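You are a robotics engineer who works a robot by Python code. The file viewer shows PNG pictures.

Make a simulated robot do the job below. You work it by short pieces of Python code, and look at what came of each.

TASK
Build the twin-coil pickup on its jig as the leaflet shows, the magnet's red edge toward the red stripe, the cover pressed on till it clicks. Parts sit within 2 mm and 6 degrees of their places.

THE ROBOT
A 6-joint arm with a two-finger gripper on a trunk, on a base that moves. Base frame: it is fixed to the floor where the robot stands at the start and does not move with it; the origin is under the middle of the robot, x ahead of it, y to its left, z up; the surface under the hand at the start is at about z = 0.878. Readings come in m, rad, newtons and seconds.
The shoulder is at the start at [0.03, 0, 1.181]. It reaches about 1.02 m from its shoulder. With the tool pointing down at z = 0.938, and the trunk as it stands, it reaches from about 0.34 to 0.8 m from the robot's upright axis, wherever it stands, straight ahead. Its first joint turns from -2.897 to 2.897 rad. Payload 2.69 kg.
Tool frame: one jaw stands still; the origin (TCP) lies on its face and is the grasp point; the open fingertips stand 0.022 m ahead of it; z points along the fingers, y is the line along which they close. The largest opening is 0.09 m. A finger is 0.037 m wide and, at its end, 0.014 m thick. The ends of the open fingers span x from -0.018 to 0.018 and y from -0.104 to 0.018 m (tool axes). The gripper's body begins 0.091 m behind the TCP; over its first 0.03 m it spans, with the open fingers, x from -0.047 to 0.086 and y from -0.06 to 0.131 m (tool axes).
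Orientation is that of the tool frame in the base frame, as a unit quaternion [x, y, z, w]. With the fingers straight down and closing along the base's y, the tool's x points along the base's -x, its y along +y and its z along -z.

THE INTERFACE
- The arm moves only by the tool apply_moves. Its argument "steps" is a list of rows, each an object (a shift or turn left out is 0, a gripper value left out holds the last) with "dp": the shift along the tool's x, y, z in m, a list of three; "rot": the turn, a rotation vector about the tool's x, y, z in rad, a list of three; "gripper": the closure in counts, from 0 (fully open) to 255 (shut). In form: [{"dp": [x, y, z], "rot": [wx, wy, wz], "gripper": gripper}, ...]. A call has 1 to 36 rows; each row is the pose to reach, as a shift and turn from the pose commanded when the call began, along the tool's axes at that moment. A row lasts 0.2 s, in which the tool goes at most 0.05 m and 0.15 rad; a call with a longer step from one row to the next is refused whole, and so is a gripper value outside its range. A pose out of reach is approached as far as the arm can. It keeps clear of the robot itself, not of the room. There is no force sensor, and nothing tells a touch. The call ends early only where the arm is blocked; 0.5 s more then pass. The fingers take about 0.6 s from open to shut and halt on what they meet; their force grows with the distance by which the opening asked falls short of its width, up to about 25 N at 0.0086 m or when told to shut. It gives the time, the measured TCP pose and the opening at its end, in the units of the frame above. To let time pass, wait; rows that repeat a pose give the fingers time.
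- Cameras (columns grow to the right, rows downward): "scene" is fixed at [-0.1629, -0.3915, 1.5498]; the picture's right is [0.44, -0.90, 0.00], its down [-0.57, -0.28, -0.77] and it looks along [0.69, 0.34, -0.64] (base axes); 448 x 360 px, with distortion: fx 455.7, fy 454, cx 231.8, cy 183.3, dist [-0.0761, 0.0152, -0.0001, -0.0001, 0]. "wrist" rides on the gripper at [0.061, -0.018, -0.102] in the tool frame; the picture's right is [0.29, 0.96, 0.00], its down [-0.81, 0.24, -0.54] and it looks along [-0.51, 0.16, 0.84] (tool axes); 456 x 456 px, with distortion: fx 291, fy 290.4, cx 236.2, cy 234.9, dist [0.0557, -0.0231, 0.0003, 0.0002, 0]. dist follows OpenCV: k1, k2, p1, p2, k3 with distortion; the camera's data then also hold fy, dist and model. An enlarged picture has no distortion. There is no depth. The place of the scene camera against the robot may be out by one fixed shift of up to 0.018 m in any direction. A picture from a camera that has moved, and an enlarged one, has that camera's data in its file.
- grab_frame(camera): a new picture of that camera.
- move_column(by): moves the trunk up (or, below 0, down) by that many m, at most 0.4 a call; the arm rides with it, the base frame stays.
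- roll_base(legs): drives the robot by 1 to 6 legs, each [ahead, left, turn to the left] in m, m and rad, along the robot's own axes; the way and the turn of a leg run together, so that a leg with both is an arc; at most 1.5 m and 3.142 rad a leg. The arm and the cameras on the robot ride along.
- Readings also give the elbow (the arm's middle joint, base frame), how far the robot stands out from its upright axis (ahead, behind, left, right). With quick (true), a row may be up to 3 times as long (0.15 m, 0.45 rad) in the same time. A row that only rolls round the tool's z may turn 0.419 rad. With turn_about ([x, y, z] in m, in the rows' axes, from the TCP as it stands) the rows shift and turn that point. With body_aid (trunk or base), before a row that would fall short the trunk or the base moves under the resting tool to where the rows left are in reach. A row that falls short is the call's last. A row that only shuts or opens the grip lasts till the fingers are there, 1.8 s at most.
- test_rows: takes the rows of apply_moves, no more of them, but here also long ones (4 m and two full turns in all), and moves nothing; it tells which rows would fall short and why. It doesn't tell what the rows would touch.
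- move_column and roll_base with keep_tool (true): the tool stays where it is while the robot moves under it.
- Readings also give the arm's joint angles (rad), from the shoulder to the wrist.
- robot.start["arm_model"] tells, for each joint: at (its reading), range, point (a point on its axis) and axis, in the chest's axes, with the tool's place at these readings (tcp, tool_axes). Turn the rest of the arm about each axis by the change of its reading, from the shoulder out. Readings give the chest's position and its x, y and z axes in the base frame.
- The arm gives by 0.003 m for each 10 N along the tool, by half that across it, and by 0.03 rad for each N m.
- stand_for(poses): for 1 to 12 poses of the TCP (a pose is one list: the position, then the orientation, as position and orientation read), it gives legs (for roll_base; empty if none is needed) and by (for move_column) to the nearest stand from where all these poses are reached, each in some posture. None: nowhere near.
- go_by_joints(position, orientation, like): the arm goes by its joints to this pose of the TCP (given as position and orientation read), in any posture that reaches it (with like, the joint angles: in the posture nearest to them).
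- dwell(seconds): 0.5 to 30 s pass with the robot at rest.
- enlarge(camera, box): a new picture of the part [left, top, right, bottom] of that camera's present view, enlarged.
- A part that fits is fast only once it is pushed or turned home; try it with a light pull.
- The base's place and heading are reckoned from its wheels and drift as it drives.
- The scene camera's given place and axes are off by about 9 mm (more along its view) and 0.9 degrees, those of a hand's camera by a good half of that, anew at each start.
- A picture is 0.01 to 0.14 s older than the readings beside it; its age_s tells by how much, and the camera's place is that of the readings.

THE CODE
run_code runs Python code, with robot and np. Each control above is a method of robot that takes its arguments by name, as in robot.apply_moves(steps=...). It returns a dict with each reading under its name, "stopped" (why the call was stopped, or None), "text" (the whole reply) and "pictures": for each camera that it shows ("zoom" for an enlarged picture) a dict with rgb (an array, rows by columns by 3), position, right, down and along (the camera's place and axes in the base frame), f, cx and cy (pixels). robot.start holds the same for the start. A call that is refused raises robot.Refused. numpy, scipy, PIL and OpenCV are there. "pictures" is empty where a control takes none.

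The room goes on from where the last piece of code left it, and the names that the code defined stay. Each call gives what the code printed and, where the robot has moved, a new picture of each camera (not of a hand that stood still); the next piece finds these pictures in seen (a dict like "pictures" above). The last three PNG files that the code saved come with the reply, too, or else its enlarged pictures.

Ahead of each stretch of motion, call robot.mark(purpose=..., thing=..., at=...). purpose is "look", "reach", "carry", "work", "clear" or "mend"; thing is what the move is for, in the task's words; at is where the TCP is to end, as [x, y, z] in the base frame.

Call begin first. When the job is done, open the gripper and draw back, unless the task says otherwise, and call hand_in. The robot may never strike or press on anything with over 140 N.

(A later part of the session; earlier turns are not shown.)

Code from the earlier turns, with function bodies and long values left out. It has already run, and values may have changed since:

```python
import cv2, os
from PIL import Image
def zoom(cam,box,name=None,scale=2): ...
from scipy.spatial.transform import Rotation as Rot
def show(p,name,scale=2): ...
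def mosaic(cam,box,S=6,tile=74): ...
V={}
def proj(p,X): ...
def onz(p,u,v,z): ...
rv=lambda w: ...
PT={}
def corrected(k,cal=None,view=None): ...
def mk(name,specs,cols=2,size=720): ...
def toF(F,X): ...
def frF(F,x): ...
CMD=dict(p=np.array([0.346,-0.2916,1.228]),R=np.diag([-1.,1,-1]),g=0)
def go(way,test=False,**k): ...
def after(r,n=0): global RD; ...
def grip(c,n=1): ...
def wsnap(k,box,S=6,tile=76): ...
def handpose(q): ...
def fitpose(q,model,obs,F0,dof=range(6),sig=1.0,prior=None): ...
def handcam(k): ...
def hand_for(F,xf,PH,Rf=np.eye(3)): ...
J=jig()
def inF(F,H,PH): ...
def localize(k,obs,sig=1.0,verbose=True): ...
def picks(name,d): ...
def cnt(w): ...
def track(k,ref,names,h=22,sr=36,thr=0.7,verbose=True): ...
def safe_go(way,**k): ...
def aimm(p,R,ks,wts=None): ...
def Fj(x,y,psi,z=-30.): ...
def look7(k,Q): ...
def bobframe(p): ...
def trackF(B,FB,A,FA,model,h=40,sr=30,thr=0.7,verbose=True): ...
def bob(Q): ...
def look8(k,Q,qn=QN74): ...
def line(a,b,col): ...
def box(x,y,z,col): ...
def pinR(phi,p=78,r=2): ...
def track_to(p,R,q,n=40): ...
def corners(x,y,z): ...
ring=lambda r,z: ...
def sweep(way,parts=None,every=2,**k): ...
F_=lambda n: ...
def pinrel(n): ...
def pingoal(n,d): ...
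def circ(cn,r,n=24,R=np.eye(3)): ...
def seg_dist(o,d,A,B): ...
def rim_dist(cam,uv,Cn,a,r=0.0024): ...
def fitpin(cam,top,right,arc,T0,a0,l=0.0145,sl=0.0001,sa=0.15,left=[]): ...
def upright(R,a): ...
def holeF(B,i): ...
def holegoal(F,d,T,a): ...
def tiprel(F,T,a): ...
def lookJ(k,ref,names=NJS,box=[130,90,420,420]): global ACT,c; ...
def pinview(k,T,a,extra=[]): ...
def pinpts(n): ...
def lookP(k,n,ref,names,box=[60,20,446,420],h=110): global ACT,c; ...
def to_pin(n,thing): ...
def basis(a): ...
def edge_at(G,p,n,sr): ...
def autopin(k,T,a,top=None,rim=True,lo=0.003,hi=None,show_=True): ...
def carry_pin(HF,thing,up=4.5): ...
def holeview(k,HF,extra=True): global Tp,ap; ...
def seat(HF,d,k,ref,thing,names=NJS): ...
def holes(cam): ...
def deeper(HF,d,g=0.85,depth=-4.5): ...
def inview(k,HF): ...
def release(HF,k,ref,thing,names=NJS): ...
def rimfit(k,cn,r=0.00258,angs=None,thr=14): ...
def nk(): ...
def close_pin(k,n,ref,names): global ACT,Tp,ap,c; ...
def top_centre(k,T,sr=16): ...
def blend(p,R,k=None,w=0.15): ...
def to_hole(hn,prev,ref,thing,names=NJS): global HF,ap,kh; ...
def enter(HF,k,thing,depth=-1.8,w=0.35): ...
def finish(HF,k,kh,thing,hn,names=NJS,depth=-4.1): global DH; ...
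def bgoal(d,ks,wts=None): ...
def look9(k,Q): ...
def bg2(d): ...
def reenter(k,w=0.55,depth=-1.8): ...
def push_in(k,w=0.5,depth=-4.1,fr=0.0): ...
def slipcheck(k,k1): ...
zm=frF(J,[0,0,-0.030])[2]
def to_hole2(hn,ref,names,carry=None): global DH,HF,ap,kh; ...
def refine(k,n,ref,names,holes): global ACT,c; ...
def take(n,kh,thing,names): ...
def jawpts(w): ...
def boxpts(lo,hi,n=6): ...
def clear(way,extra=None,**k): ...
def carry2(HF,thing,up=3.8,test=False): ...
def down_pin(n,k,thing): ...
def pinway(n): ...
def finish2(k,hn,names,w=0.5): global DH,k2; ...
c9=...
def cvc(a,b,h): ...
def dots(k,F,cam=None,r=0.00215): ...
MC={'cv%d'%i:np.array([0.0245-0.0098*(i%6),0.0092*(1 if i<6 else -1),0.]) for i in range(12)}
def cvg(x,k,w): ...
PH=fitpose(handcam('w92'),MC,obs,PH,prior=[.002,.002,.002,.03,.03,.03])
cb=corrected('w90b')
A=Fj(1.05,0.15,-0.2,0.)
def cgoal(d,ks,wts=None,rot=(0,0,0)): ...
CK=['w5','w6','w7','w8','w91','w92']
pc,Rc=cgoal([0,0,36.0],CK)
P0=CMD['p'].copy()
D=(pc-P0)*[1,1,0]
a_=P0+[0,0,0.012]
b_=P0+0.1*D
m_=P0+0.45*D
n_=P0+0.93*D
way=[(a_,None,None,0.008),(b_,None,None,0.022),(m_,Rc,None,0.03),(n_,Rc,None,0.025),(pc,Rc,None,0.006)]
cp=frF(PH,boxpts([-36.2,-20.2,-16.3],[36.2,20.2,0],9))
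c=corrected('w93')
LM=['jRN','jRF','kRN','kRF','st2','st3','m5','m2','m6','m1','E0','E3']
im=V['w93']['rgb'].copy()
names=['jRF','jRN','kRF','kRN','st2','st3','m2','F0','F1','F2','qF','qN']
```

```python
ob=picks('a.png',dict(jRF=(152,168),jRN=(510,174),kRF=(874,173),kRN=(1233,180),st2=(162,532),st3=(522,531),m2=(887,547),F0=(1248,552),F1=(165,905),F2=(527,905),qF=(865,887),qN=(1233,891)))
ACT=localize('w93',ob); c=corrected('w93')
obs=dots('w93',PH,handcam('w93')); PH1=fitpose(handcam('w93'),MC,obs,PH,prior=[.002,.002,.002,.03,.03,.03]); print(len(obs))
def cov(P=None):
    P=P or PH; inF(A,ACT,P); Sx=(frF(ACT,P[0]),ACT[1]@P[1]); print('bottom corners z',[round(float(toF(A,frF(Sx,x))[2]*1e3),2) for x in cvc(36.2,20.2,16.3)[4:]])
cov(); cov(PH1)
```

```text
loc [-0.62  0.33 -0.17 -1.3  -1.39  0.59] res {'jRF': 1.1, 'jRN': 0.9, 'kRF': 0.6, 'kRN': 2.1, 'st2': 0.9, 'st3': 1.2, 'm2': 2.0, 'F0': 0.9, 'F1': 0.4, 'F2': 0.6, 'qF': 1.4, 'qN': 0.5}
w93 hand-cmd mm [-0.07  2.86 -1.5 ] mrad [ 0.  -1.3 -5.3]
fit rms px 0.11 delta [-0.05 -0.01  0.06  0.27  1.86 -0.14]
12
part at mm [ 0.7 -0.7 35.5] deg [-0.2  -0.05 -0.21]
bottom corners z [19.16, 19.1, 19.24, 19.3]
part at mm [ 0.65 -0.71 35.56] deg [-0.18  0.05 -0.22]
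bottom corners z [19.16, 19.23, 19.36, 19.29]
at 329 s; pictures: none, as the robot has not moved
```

```python
PH=PH1
LM=['jRF','jRN','kRF','kRN','st2','st3','F0','F1','F2','m2']
def lookC(k,ref='w93'):
    global ACT,c,PH1
    wsnap(k,[40,0,456,420]); ob=track(k,ref,LM,verbose=False); ACT=localize(k,ob,verbose=False); c=corrected(k)
    obs=dots(k,PH,handcam(k)); PH1=fitpose(handcam(k),MC,obs,PH,prior=[.002,.002,.002,.03,.03,.03]); print(len(ob),'marks',len(obs),'dots'); cov(PH1)
    mk('a.png',[(k,*proj(c,frF(A,[-0.036,0,0.008])),400,proj(c,[PT['qF'],PT['qN']]),1.7)],cols=1,size=800)
ks=['w93','w92','w91','w7','w8']; wt=[0.5,0.15,0.15,0.1,0.1]
way=[(*cgoal([0,0,33.2],ks,wt),None,0.0013),(*cgoal([0,0,29.9],ks,wt),None,0.0014)]
robot.mark(purpose='carry',thing='cover',at=[float(x) for x in way[-1][0]]); go(way); lookC('w94')
```

```text
rows 5 t 329.8 stopped None pos [0.4628, -0.153, 0.956] pos-cmd mm [0.5 1.5 0.7] rot mrad [-0.8 -2.7 -4.4] width 0.0395
w94 hand-cmd mm [-0.2   2.85 -1.13] mrad [-1.3 -1.4 -6.8]
fit rms px 0.11 delta [ 0.01 -0.   -0.02  0.02 -0.21  0.12]
9 marks 12 dots
part at mm [ 0.19  0.14 30.31] deg [-0.14  0.03 -0.22]
bottom corners z [13.94, 13.98, 14.08, 14.04]
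at 330 s; pictures: scene, wrist, a.png
```

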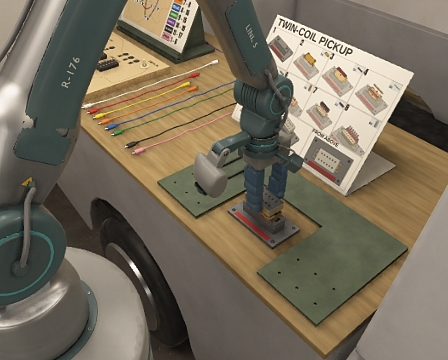

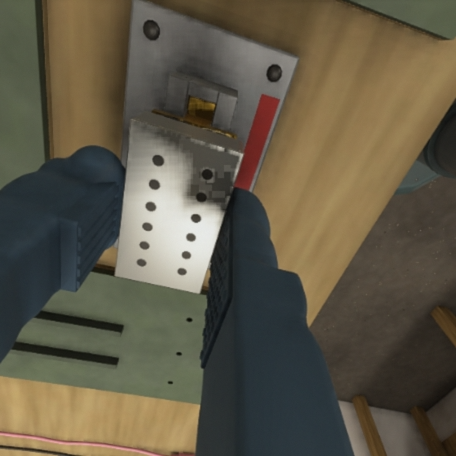

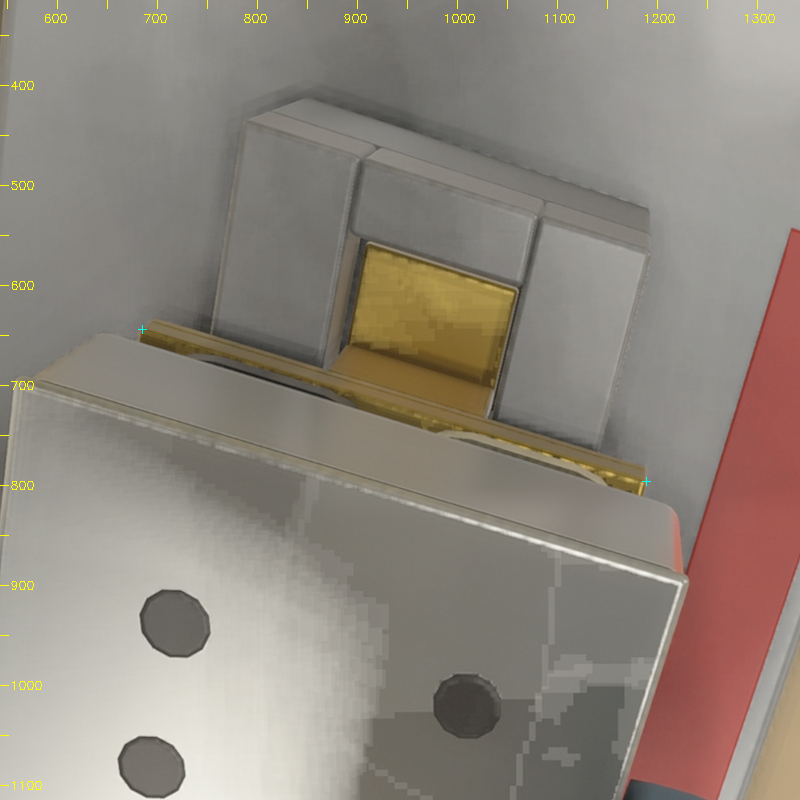

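```python
print(RD['time'],(toF(J,CMD['p'])*1e3).round(1),CMD['g'])
ks=['w94','w93','w92','w91','w7','w8']; wt=[0.45,0.25,0.1,0.1,0.05,0.05]
way=[(*cgoal([-0.1,0,22.5],ks,wt),None,0.003),(*cgoal([-0.15,-0.05,18.2],ks,wt),None,0.0016)]
robot.mark(purpose='carry',thing='cover',at=[float(x) for x in way[-1][0]]); go(way); lookC('w95','w94')
```

```text
329.8 [-0.7 18.9 35.9] 167
rows 6 t 331.3 stopped None pos [0.4627, -0.1525, 0.9442] pos-cmd mm [0.4 2.2 0.8] rot mrad [-2.6 -1.9  1.2] width 0.0395
w95 hand-cmd mm [-0.88  3.14 -0.85] mrad [-2.  -0.  -1.3]
fit rms px 0.12 delta [ 0.01 -0.01 -0.01 -0.23 -0.01 -0.  ]
9 marks 12 dots
part at mm [ 0.04  0.8  18.71] deg [-0.04  0.1   0.17]
bottom corners z [2.33, 2.46, 2.49, 2.36]
at 331 s; pictures: scene, wrist, a.png
```

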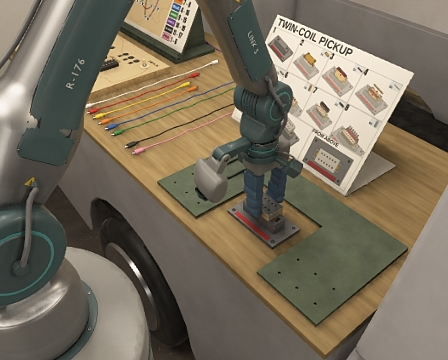

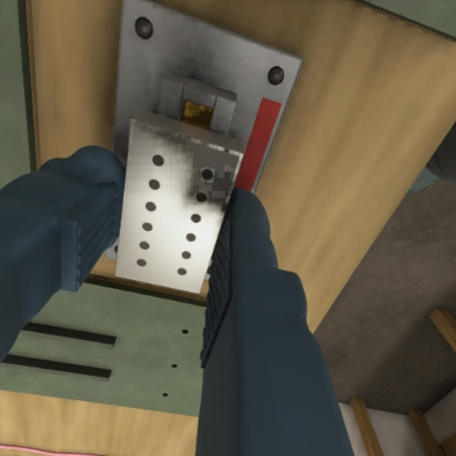

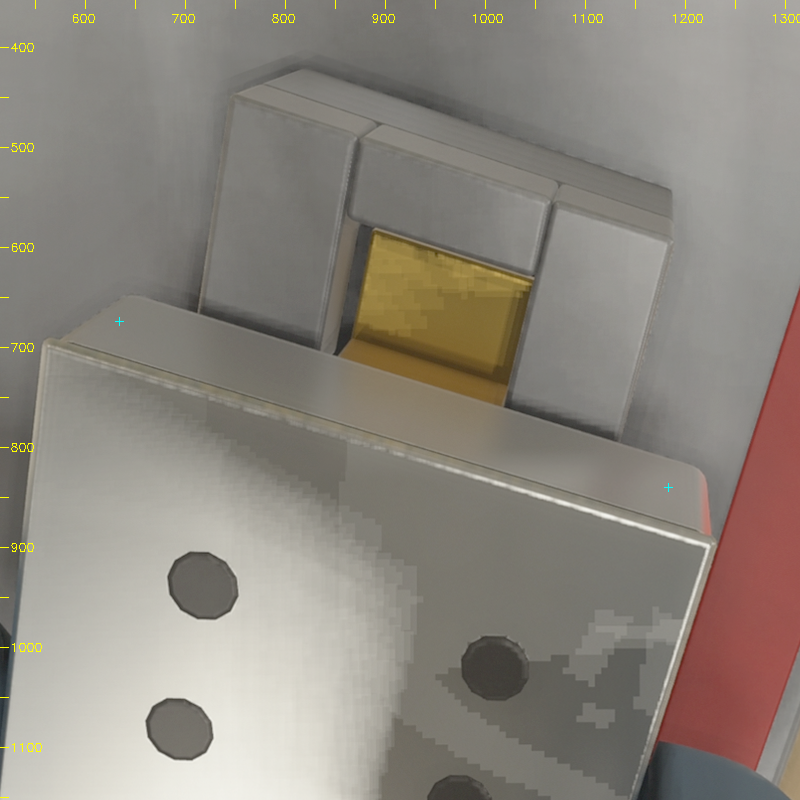

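```python
ks=['w95','w94','w93','w92','w91','w7','w8']; wt=[0.45,0.2,0.15,0.05,0.05,0.05,0.05]
way=[(*cgoal([-0.2,-0.05,16.4],ks,wt),None,0.0015),(*cgoal([-0.2,-0.05,9.0],ks,wt),None,0.002)]
robot.mark(purpose='work',thing='cover',at=[float(x) for x in cgoal([-0.2,-0.05,16.6],ks,wt)[0]]); go(way); lookC('w96','w95')
```

```text
rows 6 t 332.5 stopped None pos [0.4618, -0.1544, 0.9416] pos-cmd mm [-0.8  0.6  7.6] rot mrad [-7.3 -6.5  1.5] width 0.0395
w96 hand-cmd mm [-0.9   2.89  7.16] mrad [-7.2 -6.  -0.8]
fit rms px 0.11 delta [ 0.01  0.01  0.02  1.71 -0.22  0.58]
9 marks 12 dots
part at mm [-0.29  0.27 17.47] deg [-0.36  0.17  0.15]
bottom corners z [0.93, 1.15, 1.41, 1.19]
at 333 s; pictures: scene, wrist, a.png
```

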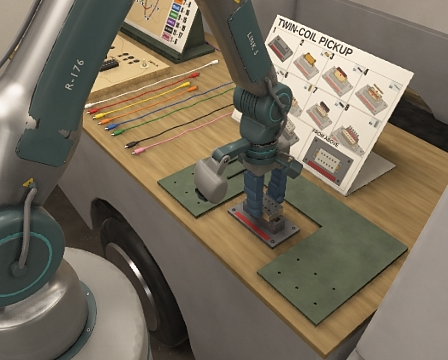

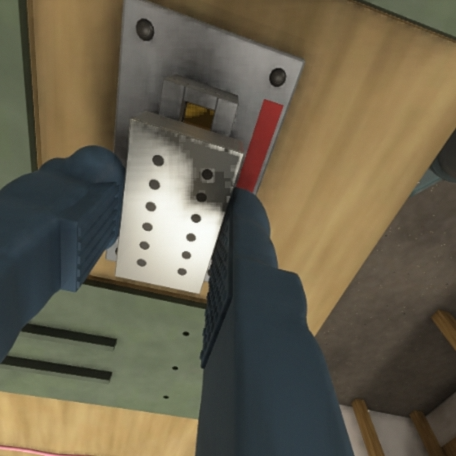

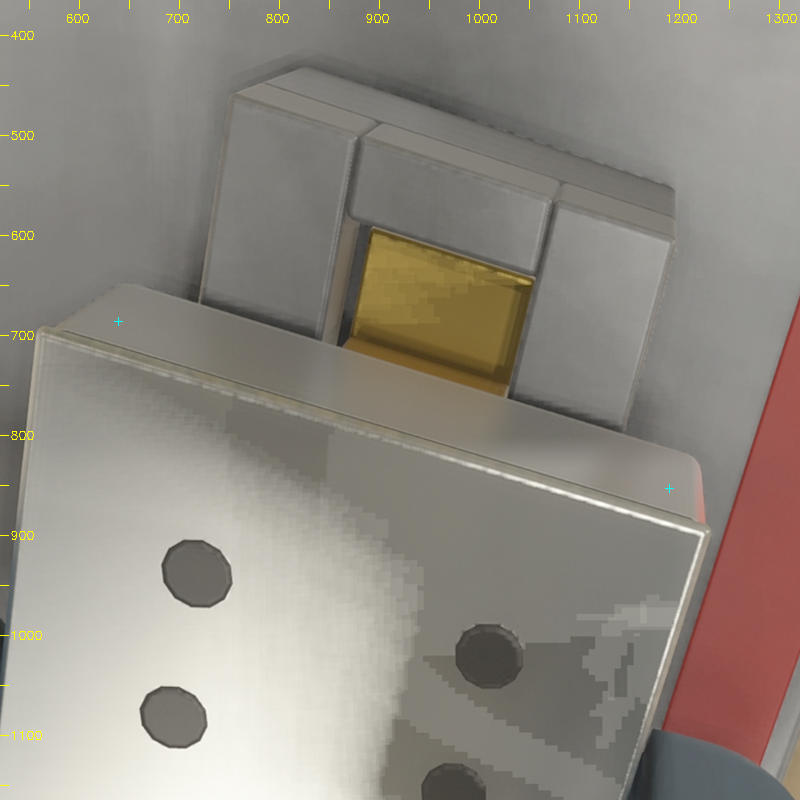

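```python
s0=zoom('scene',[232,180,306,240])
ks=['w95','w94','w93','w92','w91','w7','w8']; wt=[0.45,0.2,0.15,0.05,0.05,0.05,0.05]
way=[(*cgoal([-0.2,0.0,16.8],ks,wt),None,0.003),(*cgoal([-0.2,0.0,20.3],ks,wt),None,0.0012)]
robot.mark(purpose='work',thing='cover',at=[float(x) for x in way[-1][0]]); go(way); lookC('w97','w96')
s1=zoom('scene',[232,180,306,240])
u=proj(handcam('w96'),toF(handpose(corrected('w96')),frF(A,[-0.040,0,-0.008])))
u2=proj(handcam('w97'),toF(handpose(corrected('w96')),frF(A,[-0.040,0,-0.008])))
mk('a.png',[('w96',*u,170,None,1.7),('w97',*u2,170,None,1.7)],cols=2,size=680)
Image.fromarray(np.concatenate([s0['rgb'],s1['rgb']],1)).resize((int(s0['rgb'].shape[1]*3),int(s0['rgb'].shape[0]*1.5)),Image.LANCZOS).save('b.png')
```

```text
rows 7 t 334.2 stopped None pos [0.4629, -0.154, 0.9457] pos-cmd mm [0.3 1.  0.4] rot mrad [-2.8  1.2  1.5] width 0.0395
w97 hand-cmd mm [-0.63  2.78 -2.28] mrad [-3.4  2.1 -1.1]
fit rms px 0.13 delta [-0.01 -0.04  0.11  5.28 -0.24  1.28]
9 marks 12 dots
part at mm [-0.3   0.02 19.24] deg [0.35 0.16 0.18]
bottom corners z [2.96, 3.16, 2.92, 2.71]
at 334 s; pictures: scene, wrist, a.png, b.png
```

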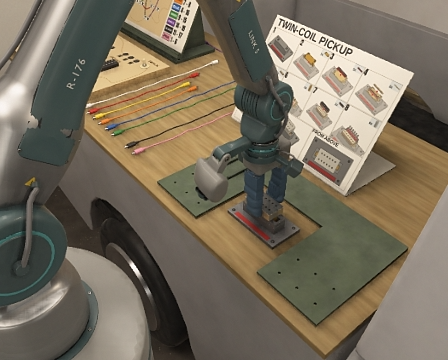

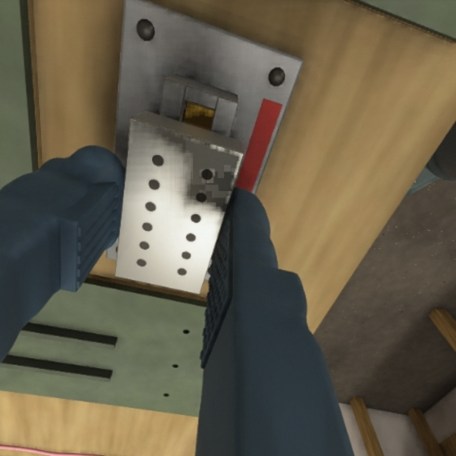

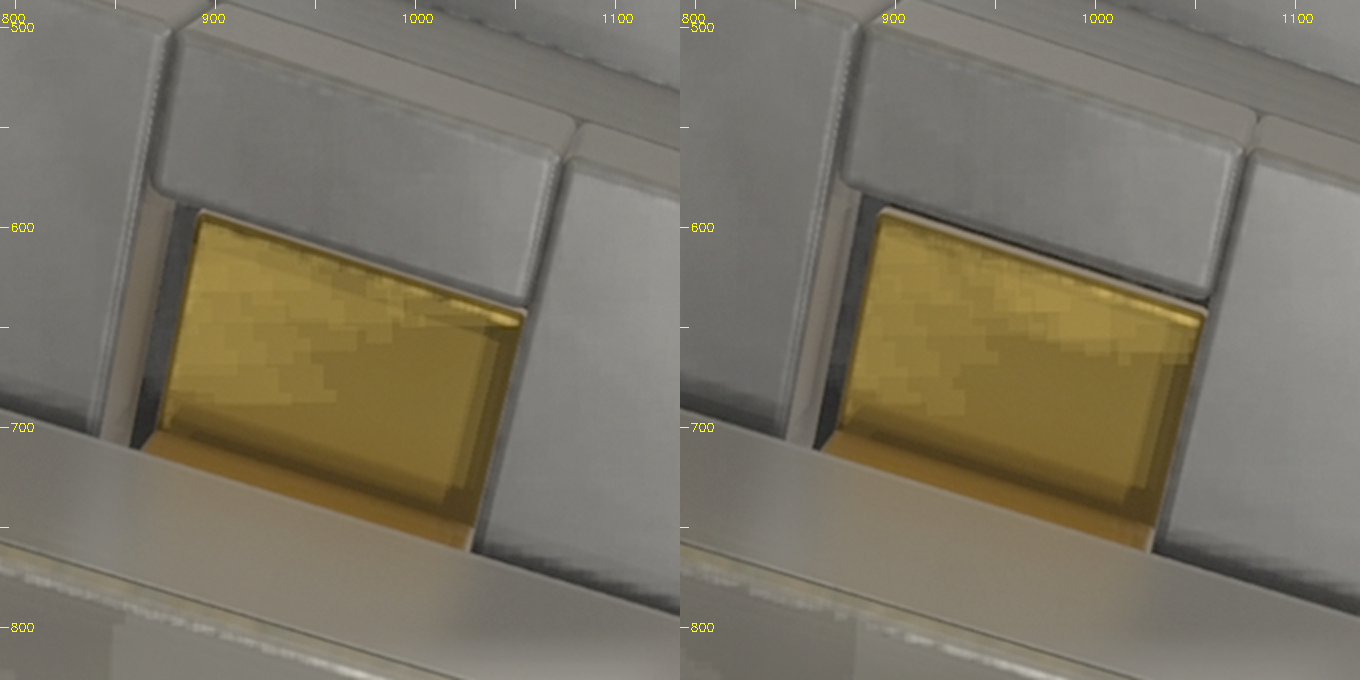

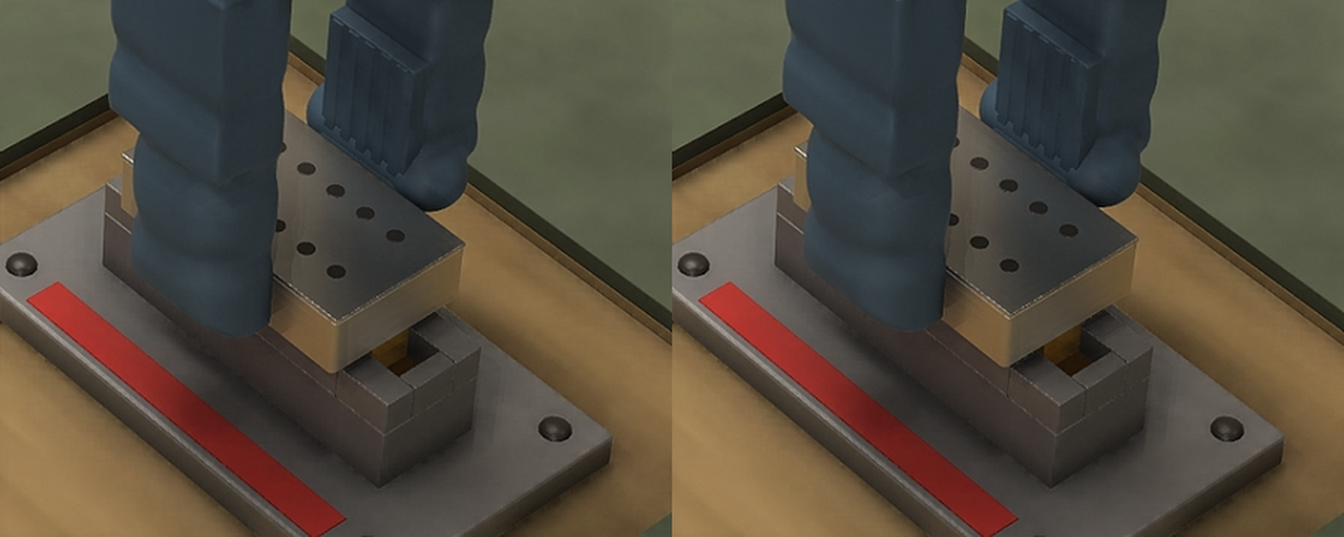

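```python
pa=picks('a.png',dict(l=(202,211),r=(526,313),bl=(160,428),br=(472,527)))
A6,A7=V['w96']['rgb'].astype(np.float32),V['w97']['rgb'].astype(np.float32); h6,h7=handcam('w96'),handcam('w97')
H6,H7=handpose(corrected('w96')),handpose(corrected('w97'))
def goldmask(I): return cv2.GaussianBlur(np.clip((I[...,0]-I[...,2]-8)/25,0,1),(0,0),0.8)
G6,G7=goldmask(A6),goldmask(A7); off=np.array([h7['cx']-h6['cx'],h7['cy']-h6['cy']]); got={}
for n,u in pa.items():
    x,y=np.round(u).astype(int); T=G6[y-12:y+13,x-12:x+13]; S=G7[y-22:y+23,x-22:x+23]
    cc=cv2.matchTemplate(S,T,cv2.TM_SQDIFF); j,i=np.unravel_index(cc.argmin(),cc.shape)
    dx=0.5*(cc[j,i-1]-cc[j,i+1])/(cc[j,i-1]-2*cc[j,i]+cc[j,i+1]); dy=0.5*(cc[j-1,i]-cc[j+1,i])/(cc[j-1,i]-2*cc[j,i]+cc[j+1,i])
    X=onz(corrected('w96'),x,y,frF(J,[0,0,-0.010])[2]); got[n]=np.array([x+i-10+dx,y+j-10+dy])
    print(n,'seen shift',(got[n]-[x,y]-off).round(1),'if it stayed on the jig',(proj(corrected('w97'),X)-[x,y]-off).round(1))
z=zoom('scene',[258,200,288,224]); im=np.clip(z['rgb']*1.8,0,255).astype(np.uint8); show(im,'a.png',2.2)
```

```text
l seen shift [ 0.3 -1.2] if it stayed on the jig [ 2.3 -3.8]
r seen shift [ 0.6 -0.9] if it stayed on the jig [ 0.6 -4.6]
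bl seen shift [0.1 0.1] if it stayed on the jig [ 2.5 -4.8]
br seen shift [ 0.8 -0.7] if it stayed on the jig [ 0.9 -5.6]
at 334 s; pictures: a.png
```

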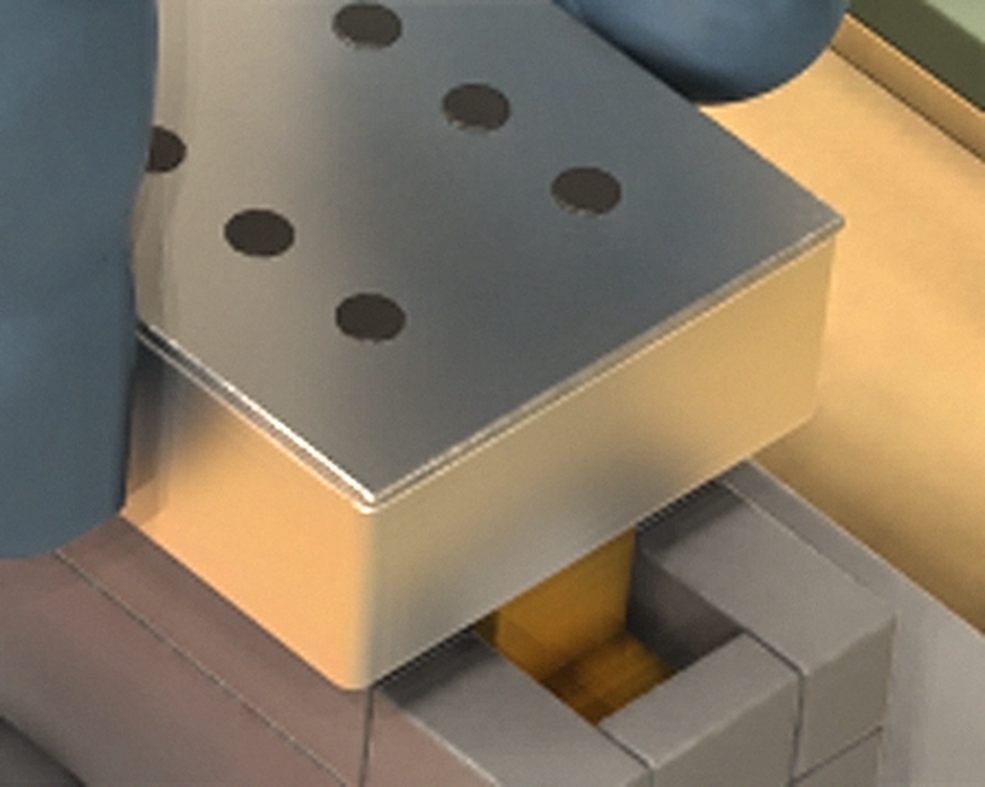

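```python
PH=PH1
ks=['w97','w95','w94','w93']; wt=[0.4,0.25,0.2,0.15]
way=[(*cgoal([-0.7,-0.2,15.6],ks,wt),None,0.0013)]
robot.mark(purpose='work',thing='cover',at=[float(x) for x in way[-1][0]]); go(way); lookC('w98','w96')
```

```text
rows 4 t 335.3 stopped None pos [0.4626, -0.1541, 0.9428] pos-cmd mm [0.1 1.4 2. ] rot mrad [-2.1  3.5  3.9] width 0.0395
w98 hand-cmd mm [-0.71  3.2   0.25] mrad [-2.6  3.2  0.9]
fit rms px 0.14 delta [-0.   -0.   -0.    0.25 -0.12 -0.06]
9 marks 12 dots
part at mm [-0.43  0.1  17.38] deg [0.15 0.08 0.22]
bottom corners z [1.08, 1.18, 1.08, 0.97]
at 335 s; pictures: scene, wrist, a.png
```

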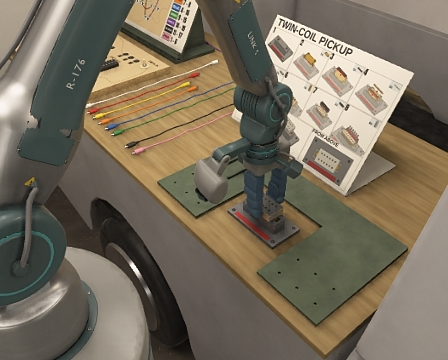

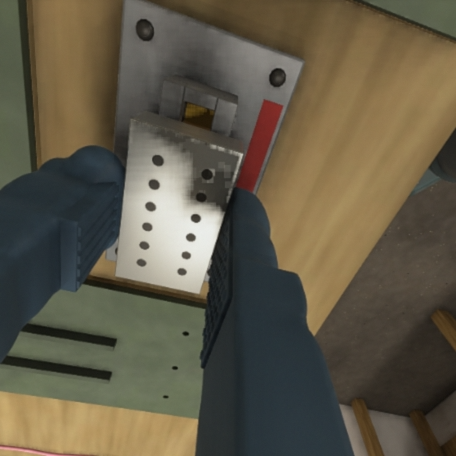

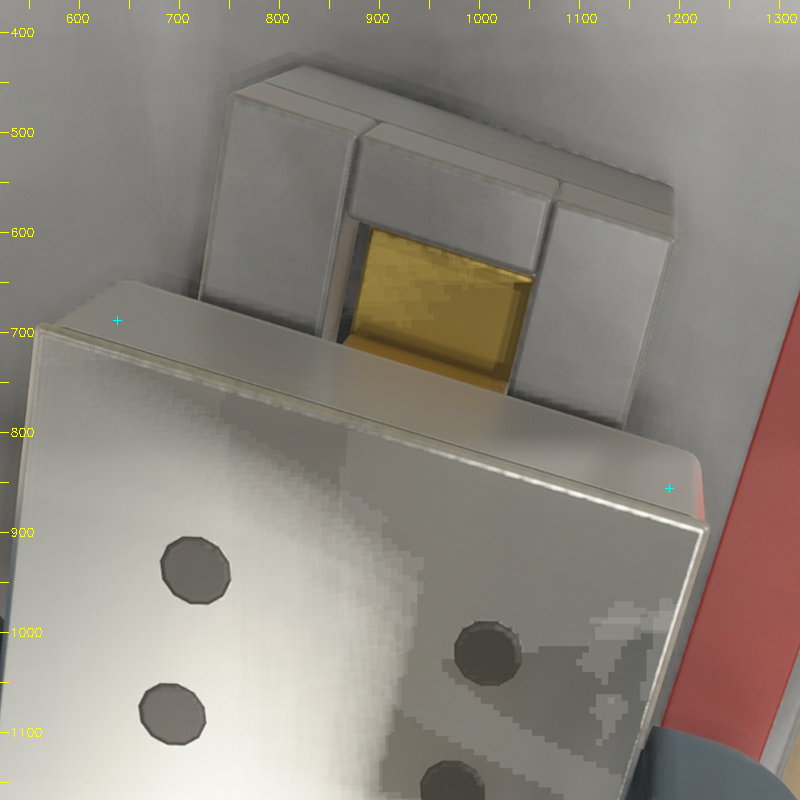

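```python
P0=CMD['p'].copy(); pe=P0+J[1]@[0.0,0.02,0.11]
robot.mark(purpose='clear',thing='cover',at=[float(x) for x in pe])
grip(cnt(0.052))
safe_go([(P0+J[1]@[0,0.0025,0.003],None,0,0.003),(P0+J[1]@[0,0.004,0.025],None,0,0.015),(pe,None,0,0.035)])
wsnap('w99',[60,0,400,300]); c=corrected('w99')
ob=track('w99','w93',['st2','st3','jRF','jRN','m2'],thr=0.6,verbose=False); ACT=localize('w99',ob); c=corrected('w99')
F0=(frF(A,[-0.0004,0.0001,0.0174]),A[1]); obs=dots('w99',F0); print(len(obs))
if len(obs)>5:
    Fe=fitpose(c,MC,obs,F0,prior=[.002,.002,.0005,.01,.01,.03]); print('cover in jig frame',(toF(J,Fe[0])*1e3).round(2),Rot.from_matrix(J[1].T@Fe[1]).as_rotvec(degrees=True).round(2))
mk('a.png',[('w99',*proj(c,F0[0]),480,None,1.2)],cols=1,size=900)
m=mosaic('scene',[150,130,420,335]); show(m,'b.png',0.8)
```

```text
rows 1 t 336.1 stopped None pos [0.4619, -0.1537, 0.9417] pos-cmd mm [-0.6  1.8  0.9] rot mrad [-1.5  6.3  3.9] width 0.0517
rows 7 t 338.0 stopped None pos [0.4437, -0.1441, 1.05] pos-cmd mm [-0.6  3.2 -0.8] rot mrad [-0.5  4.6  3.9] width 0.0896
loc [0.12 0.19 0.47 0.01 0.1  0.12] res {'st2': 0.2, 'st3': 0.3, 'm2': 0.2}
w99 hand-cmd mm [-2.23  3.41 -1.54] mrad [-0.6  6.7  0.9]
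12
fit rms px 0.12 delta [-0.03 -0.41 -0.15  1.44  1.19  4.93]
cover in jig frame [ 0.62 -0.16 17.25] [0.08 0.07 0.08]
at 338 s; pictures: scene, wrist, a.png, b.png
```

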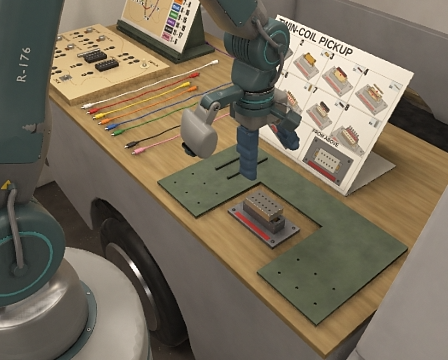

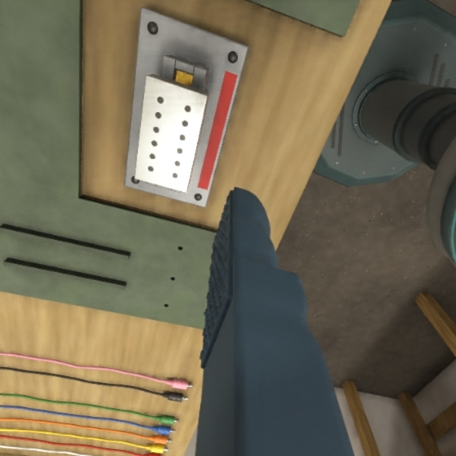

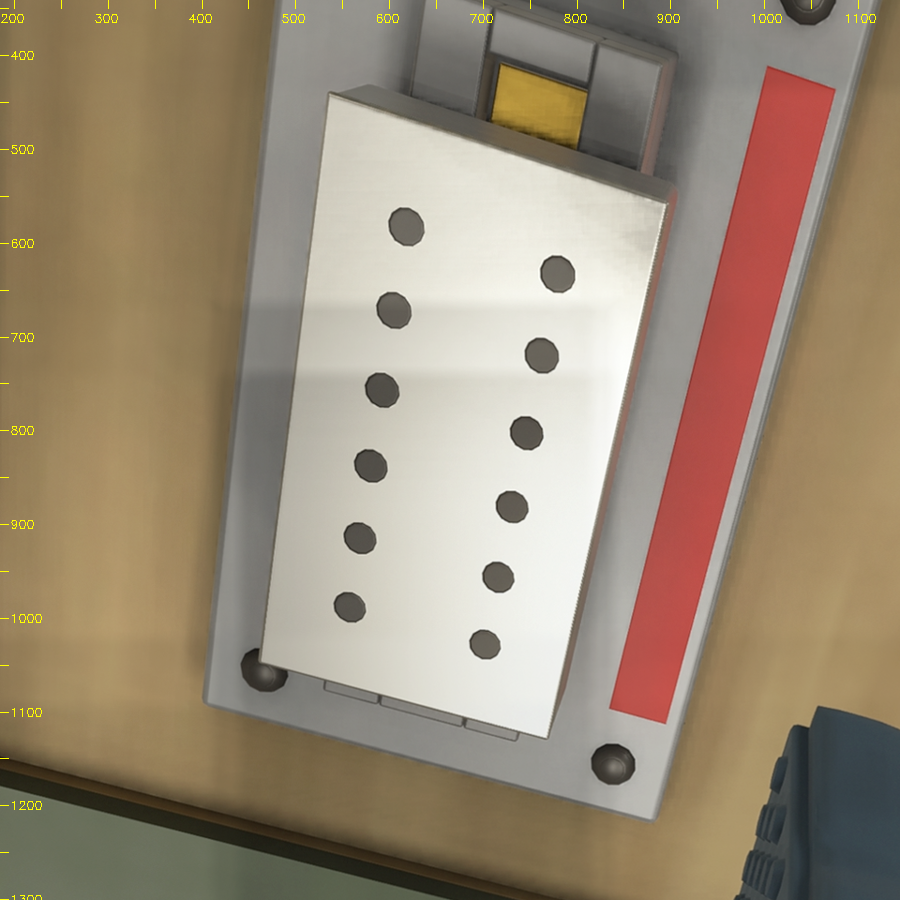

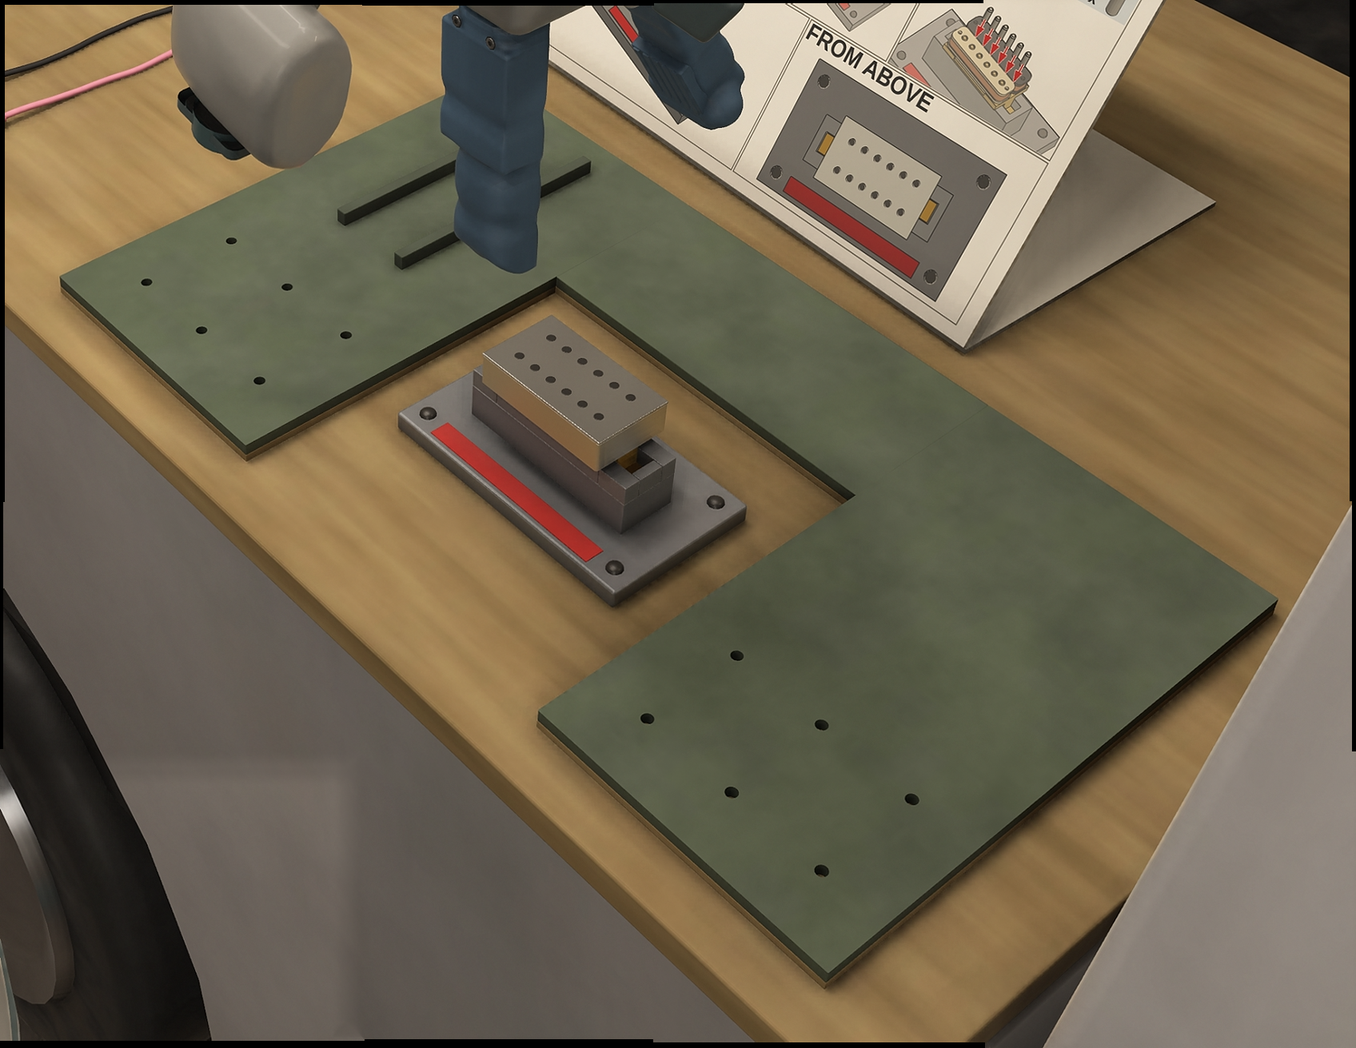

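Request:
hand_in()

```text
Handed in.
```

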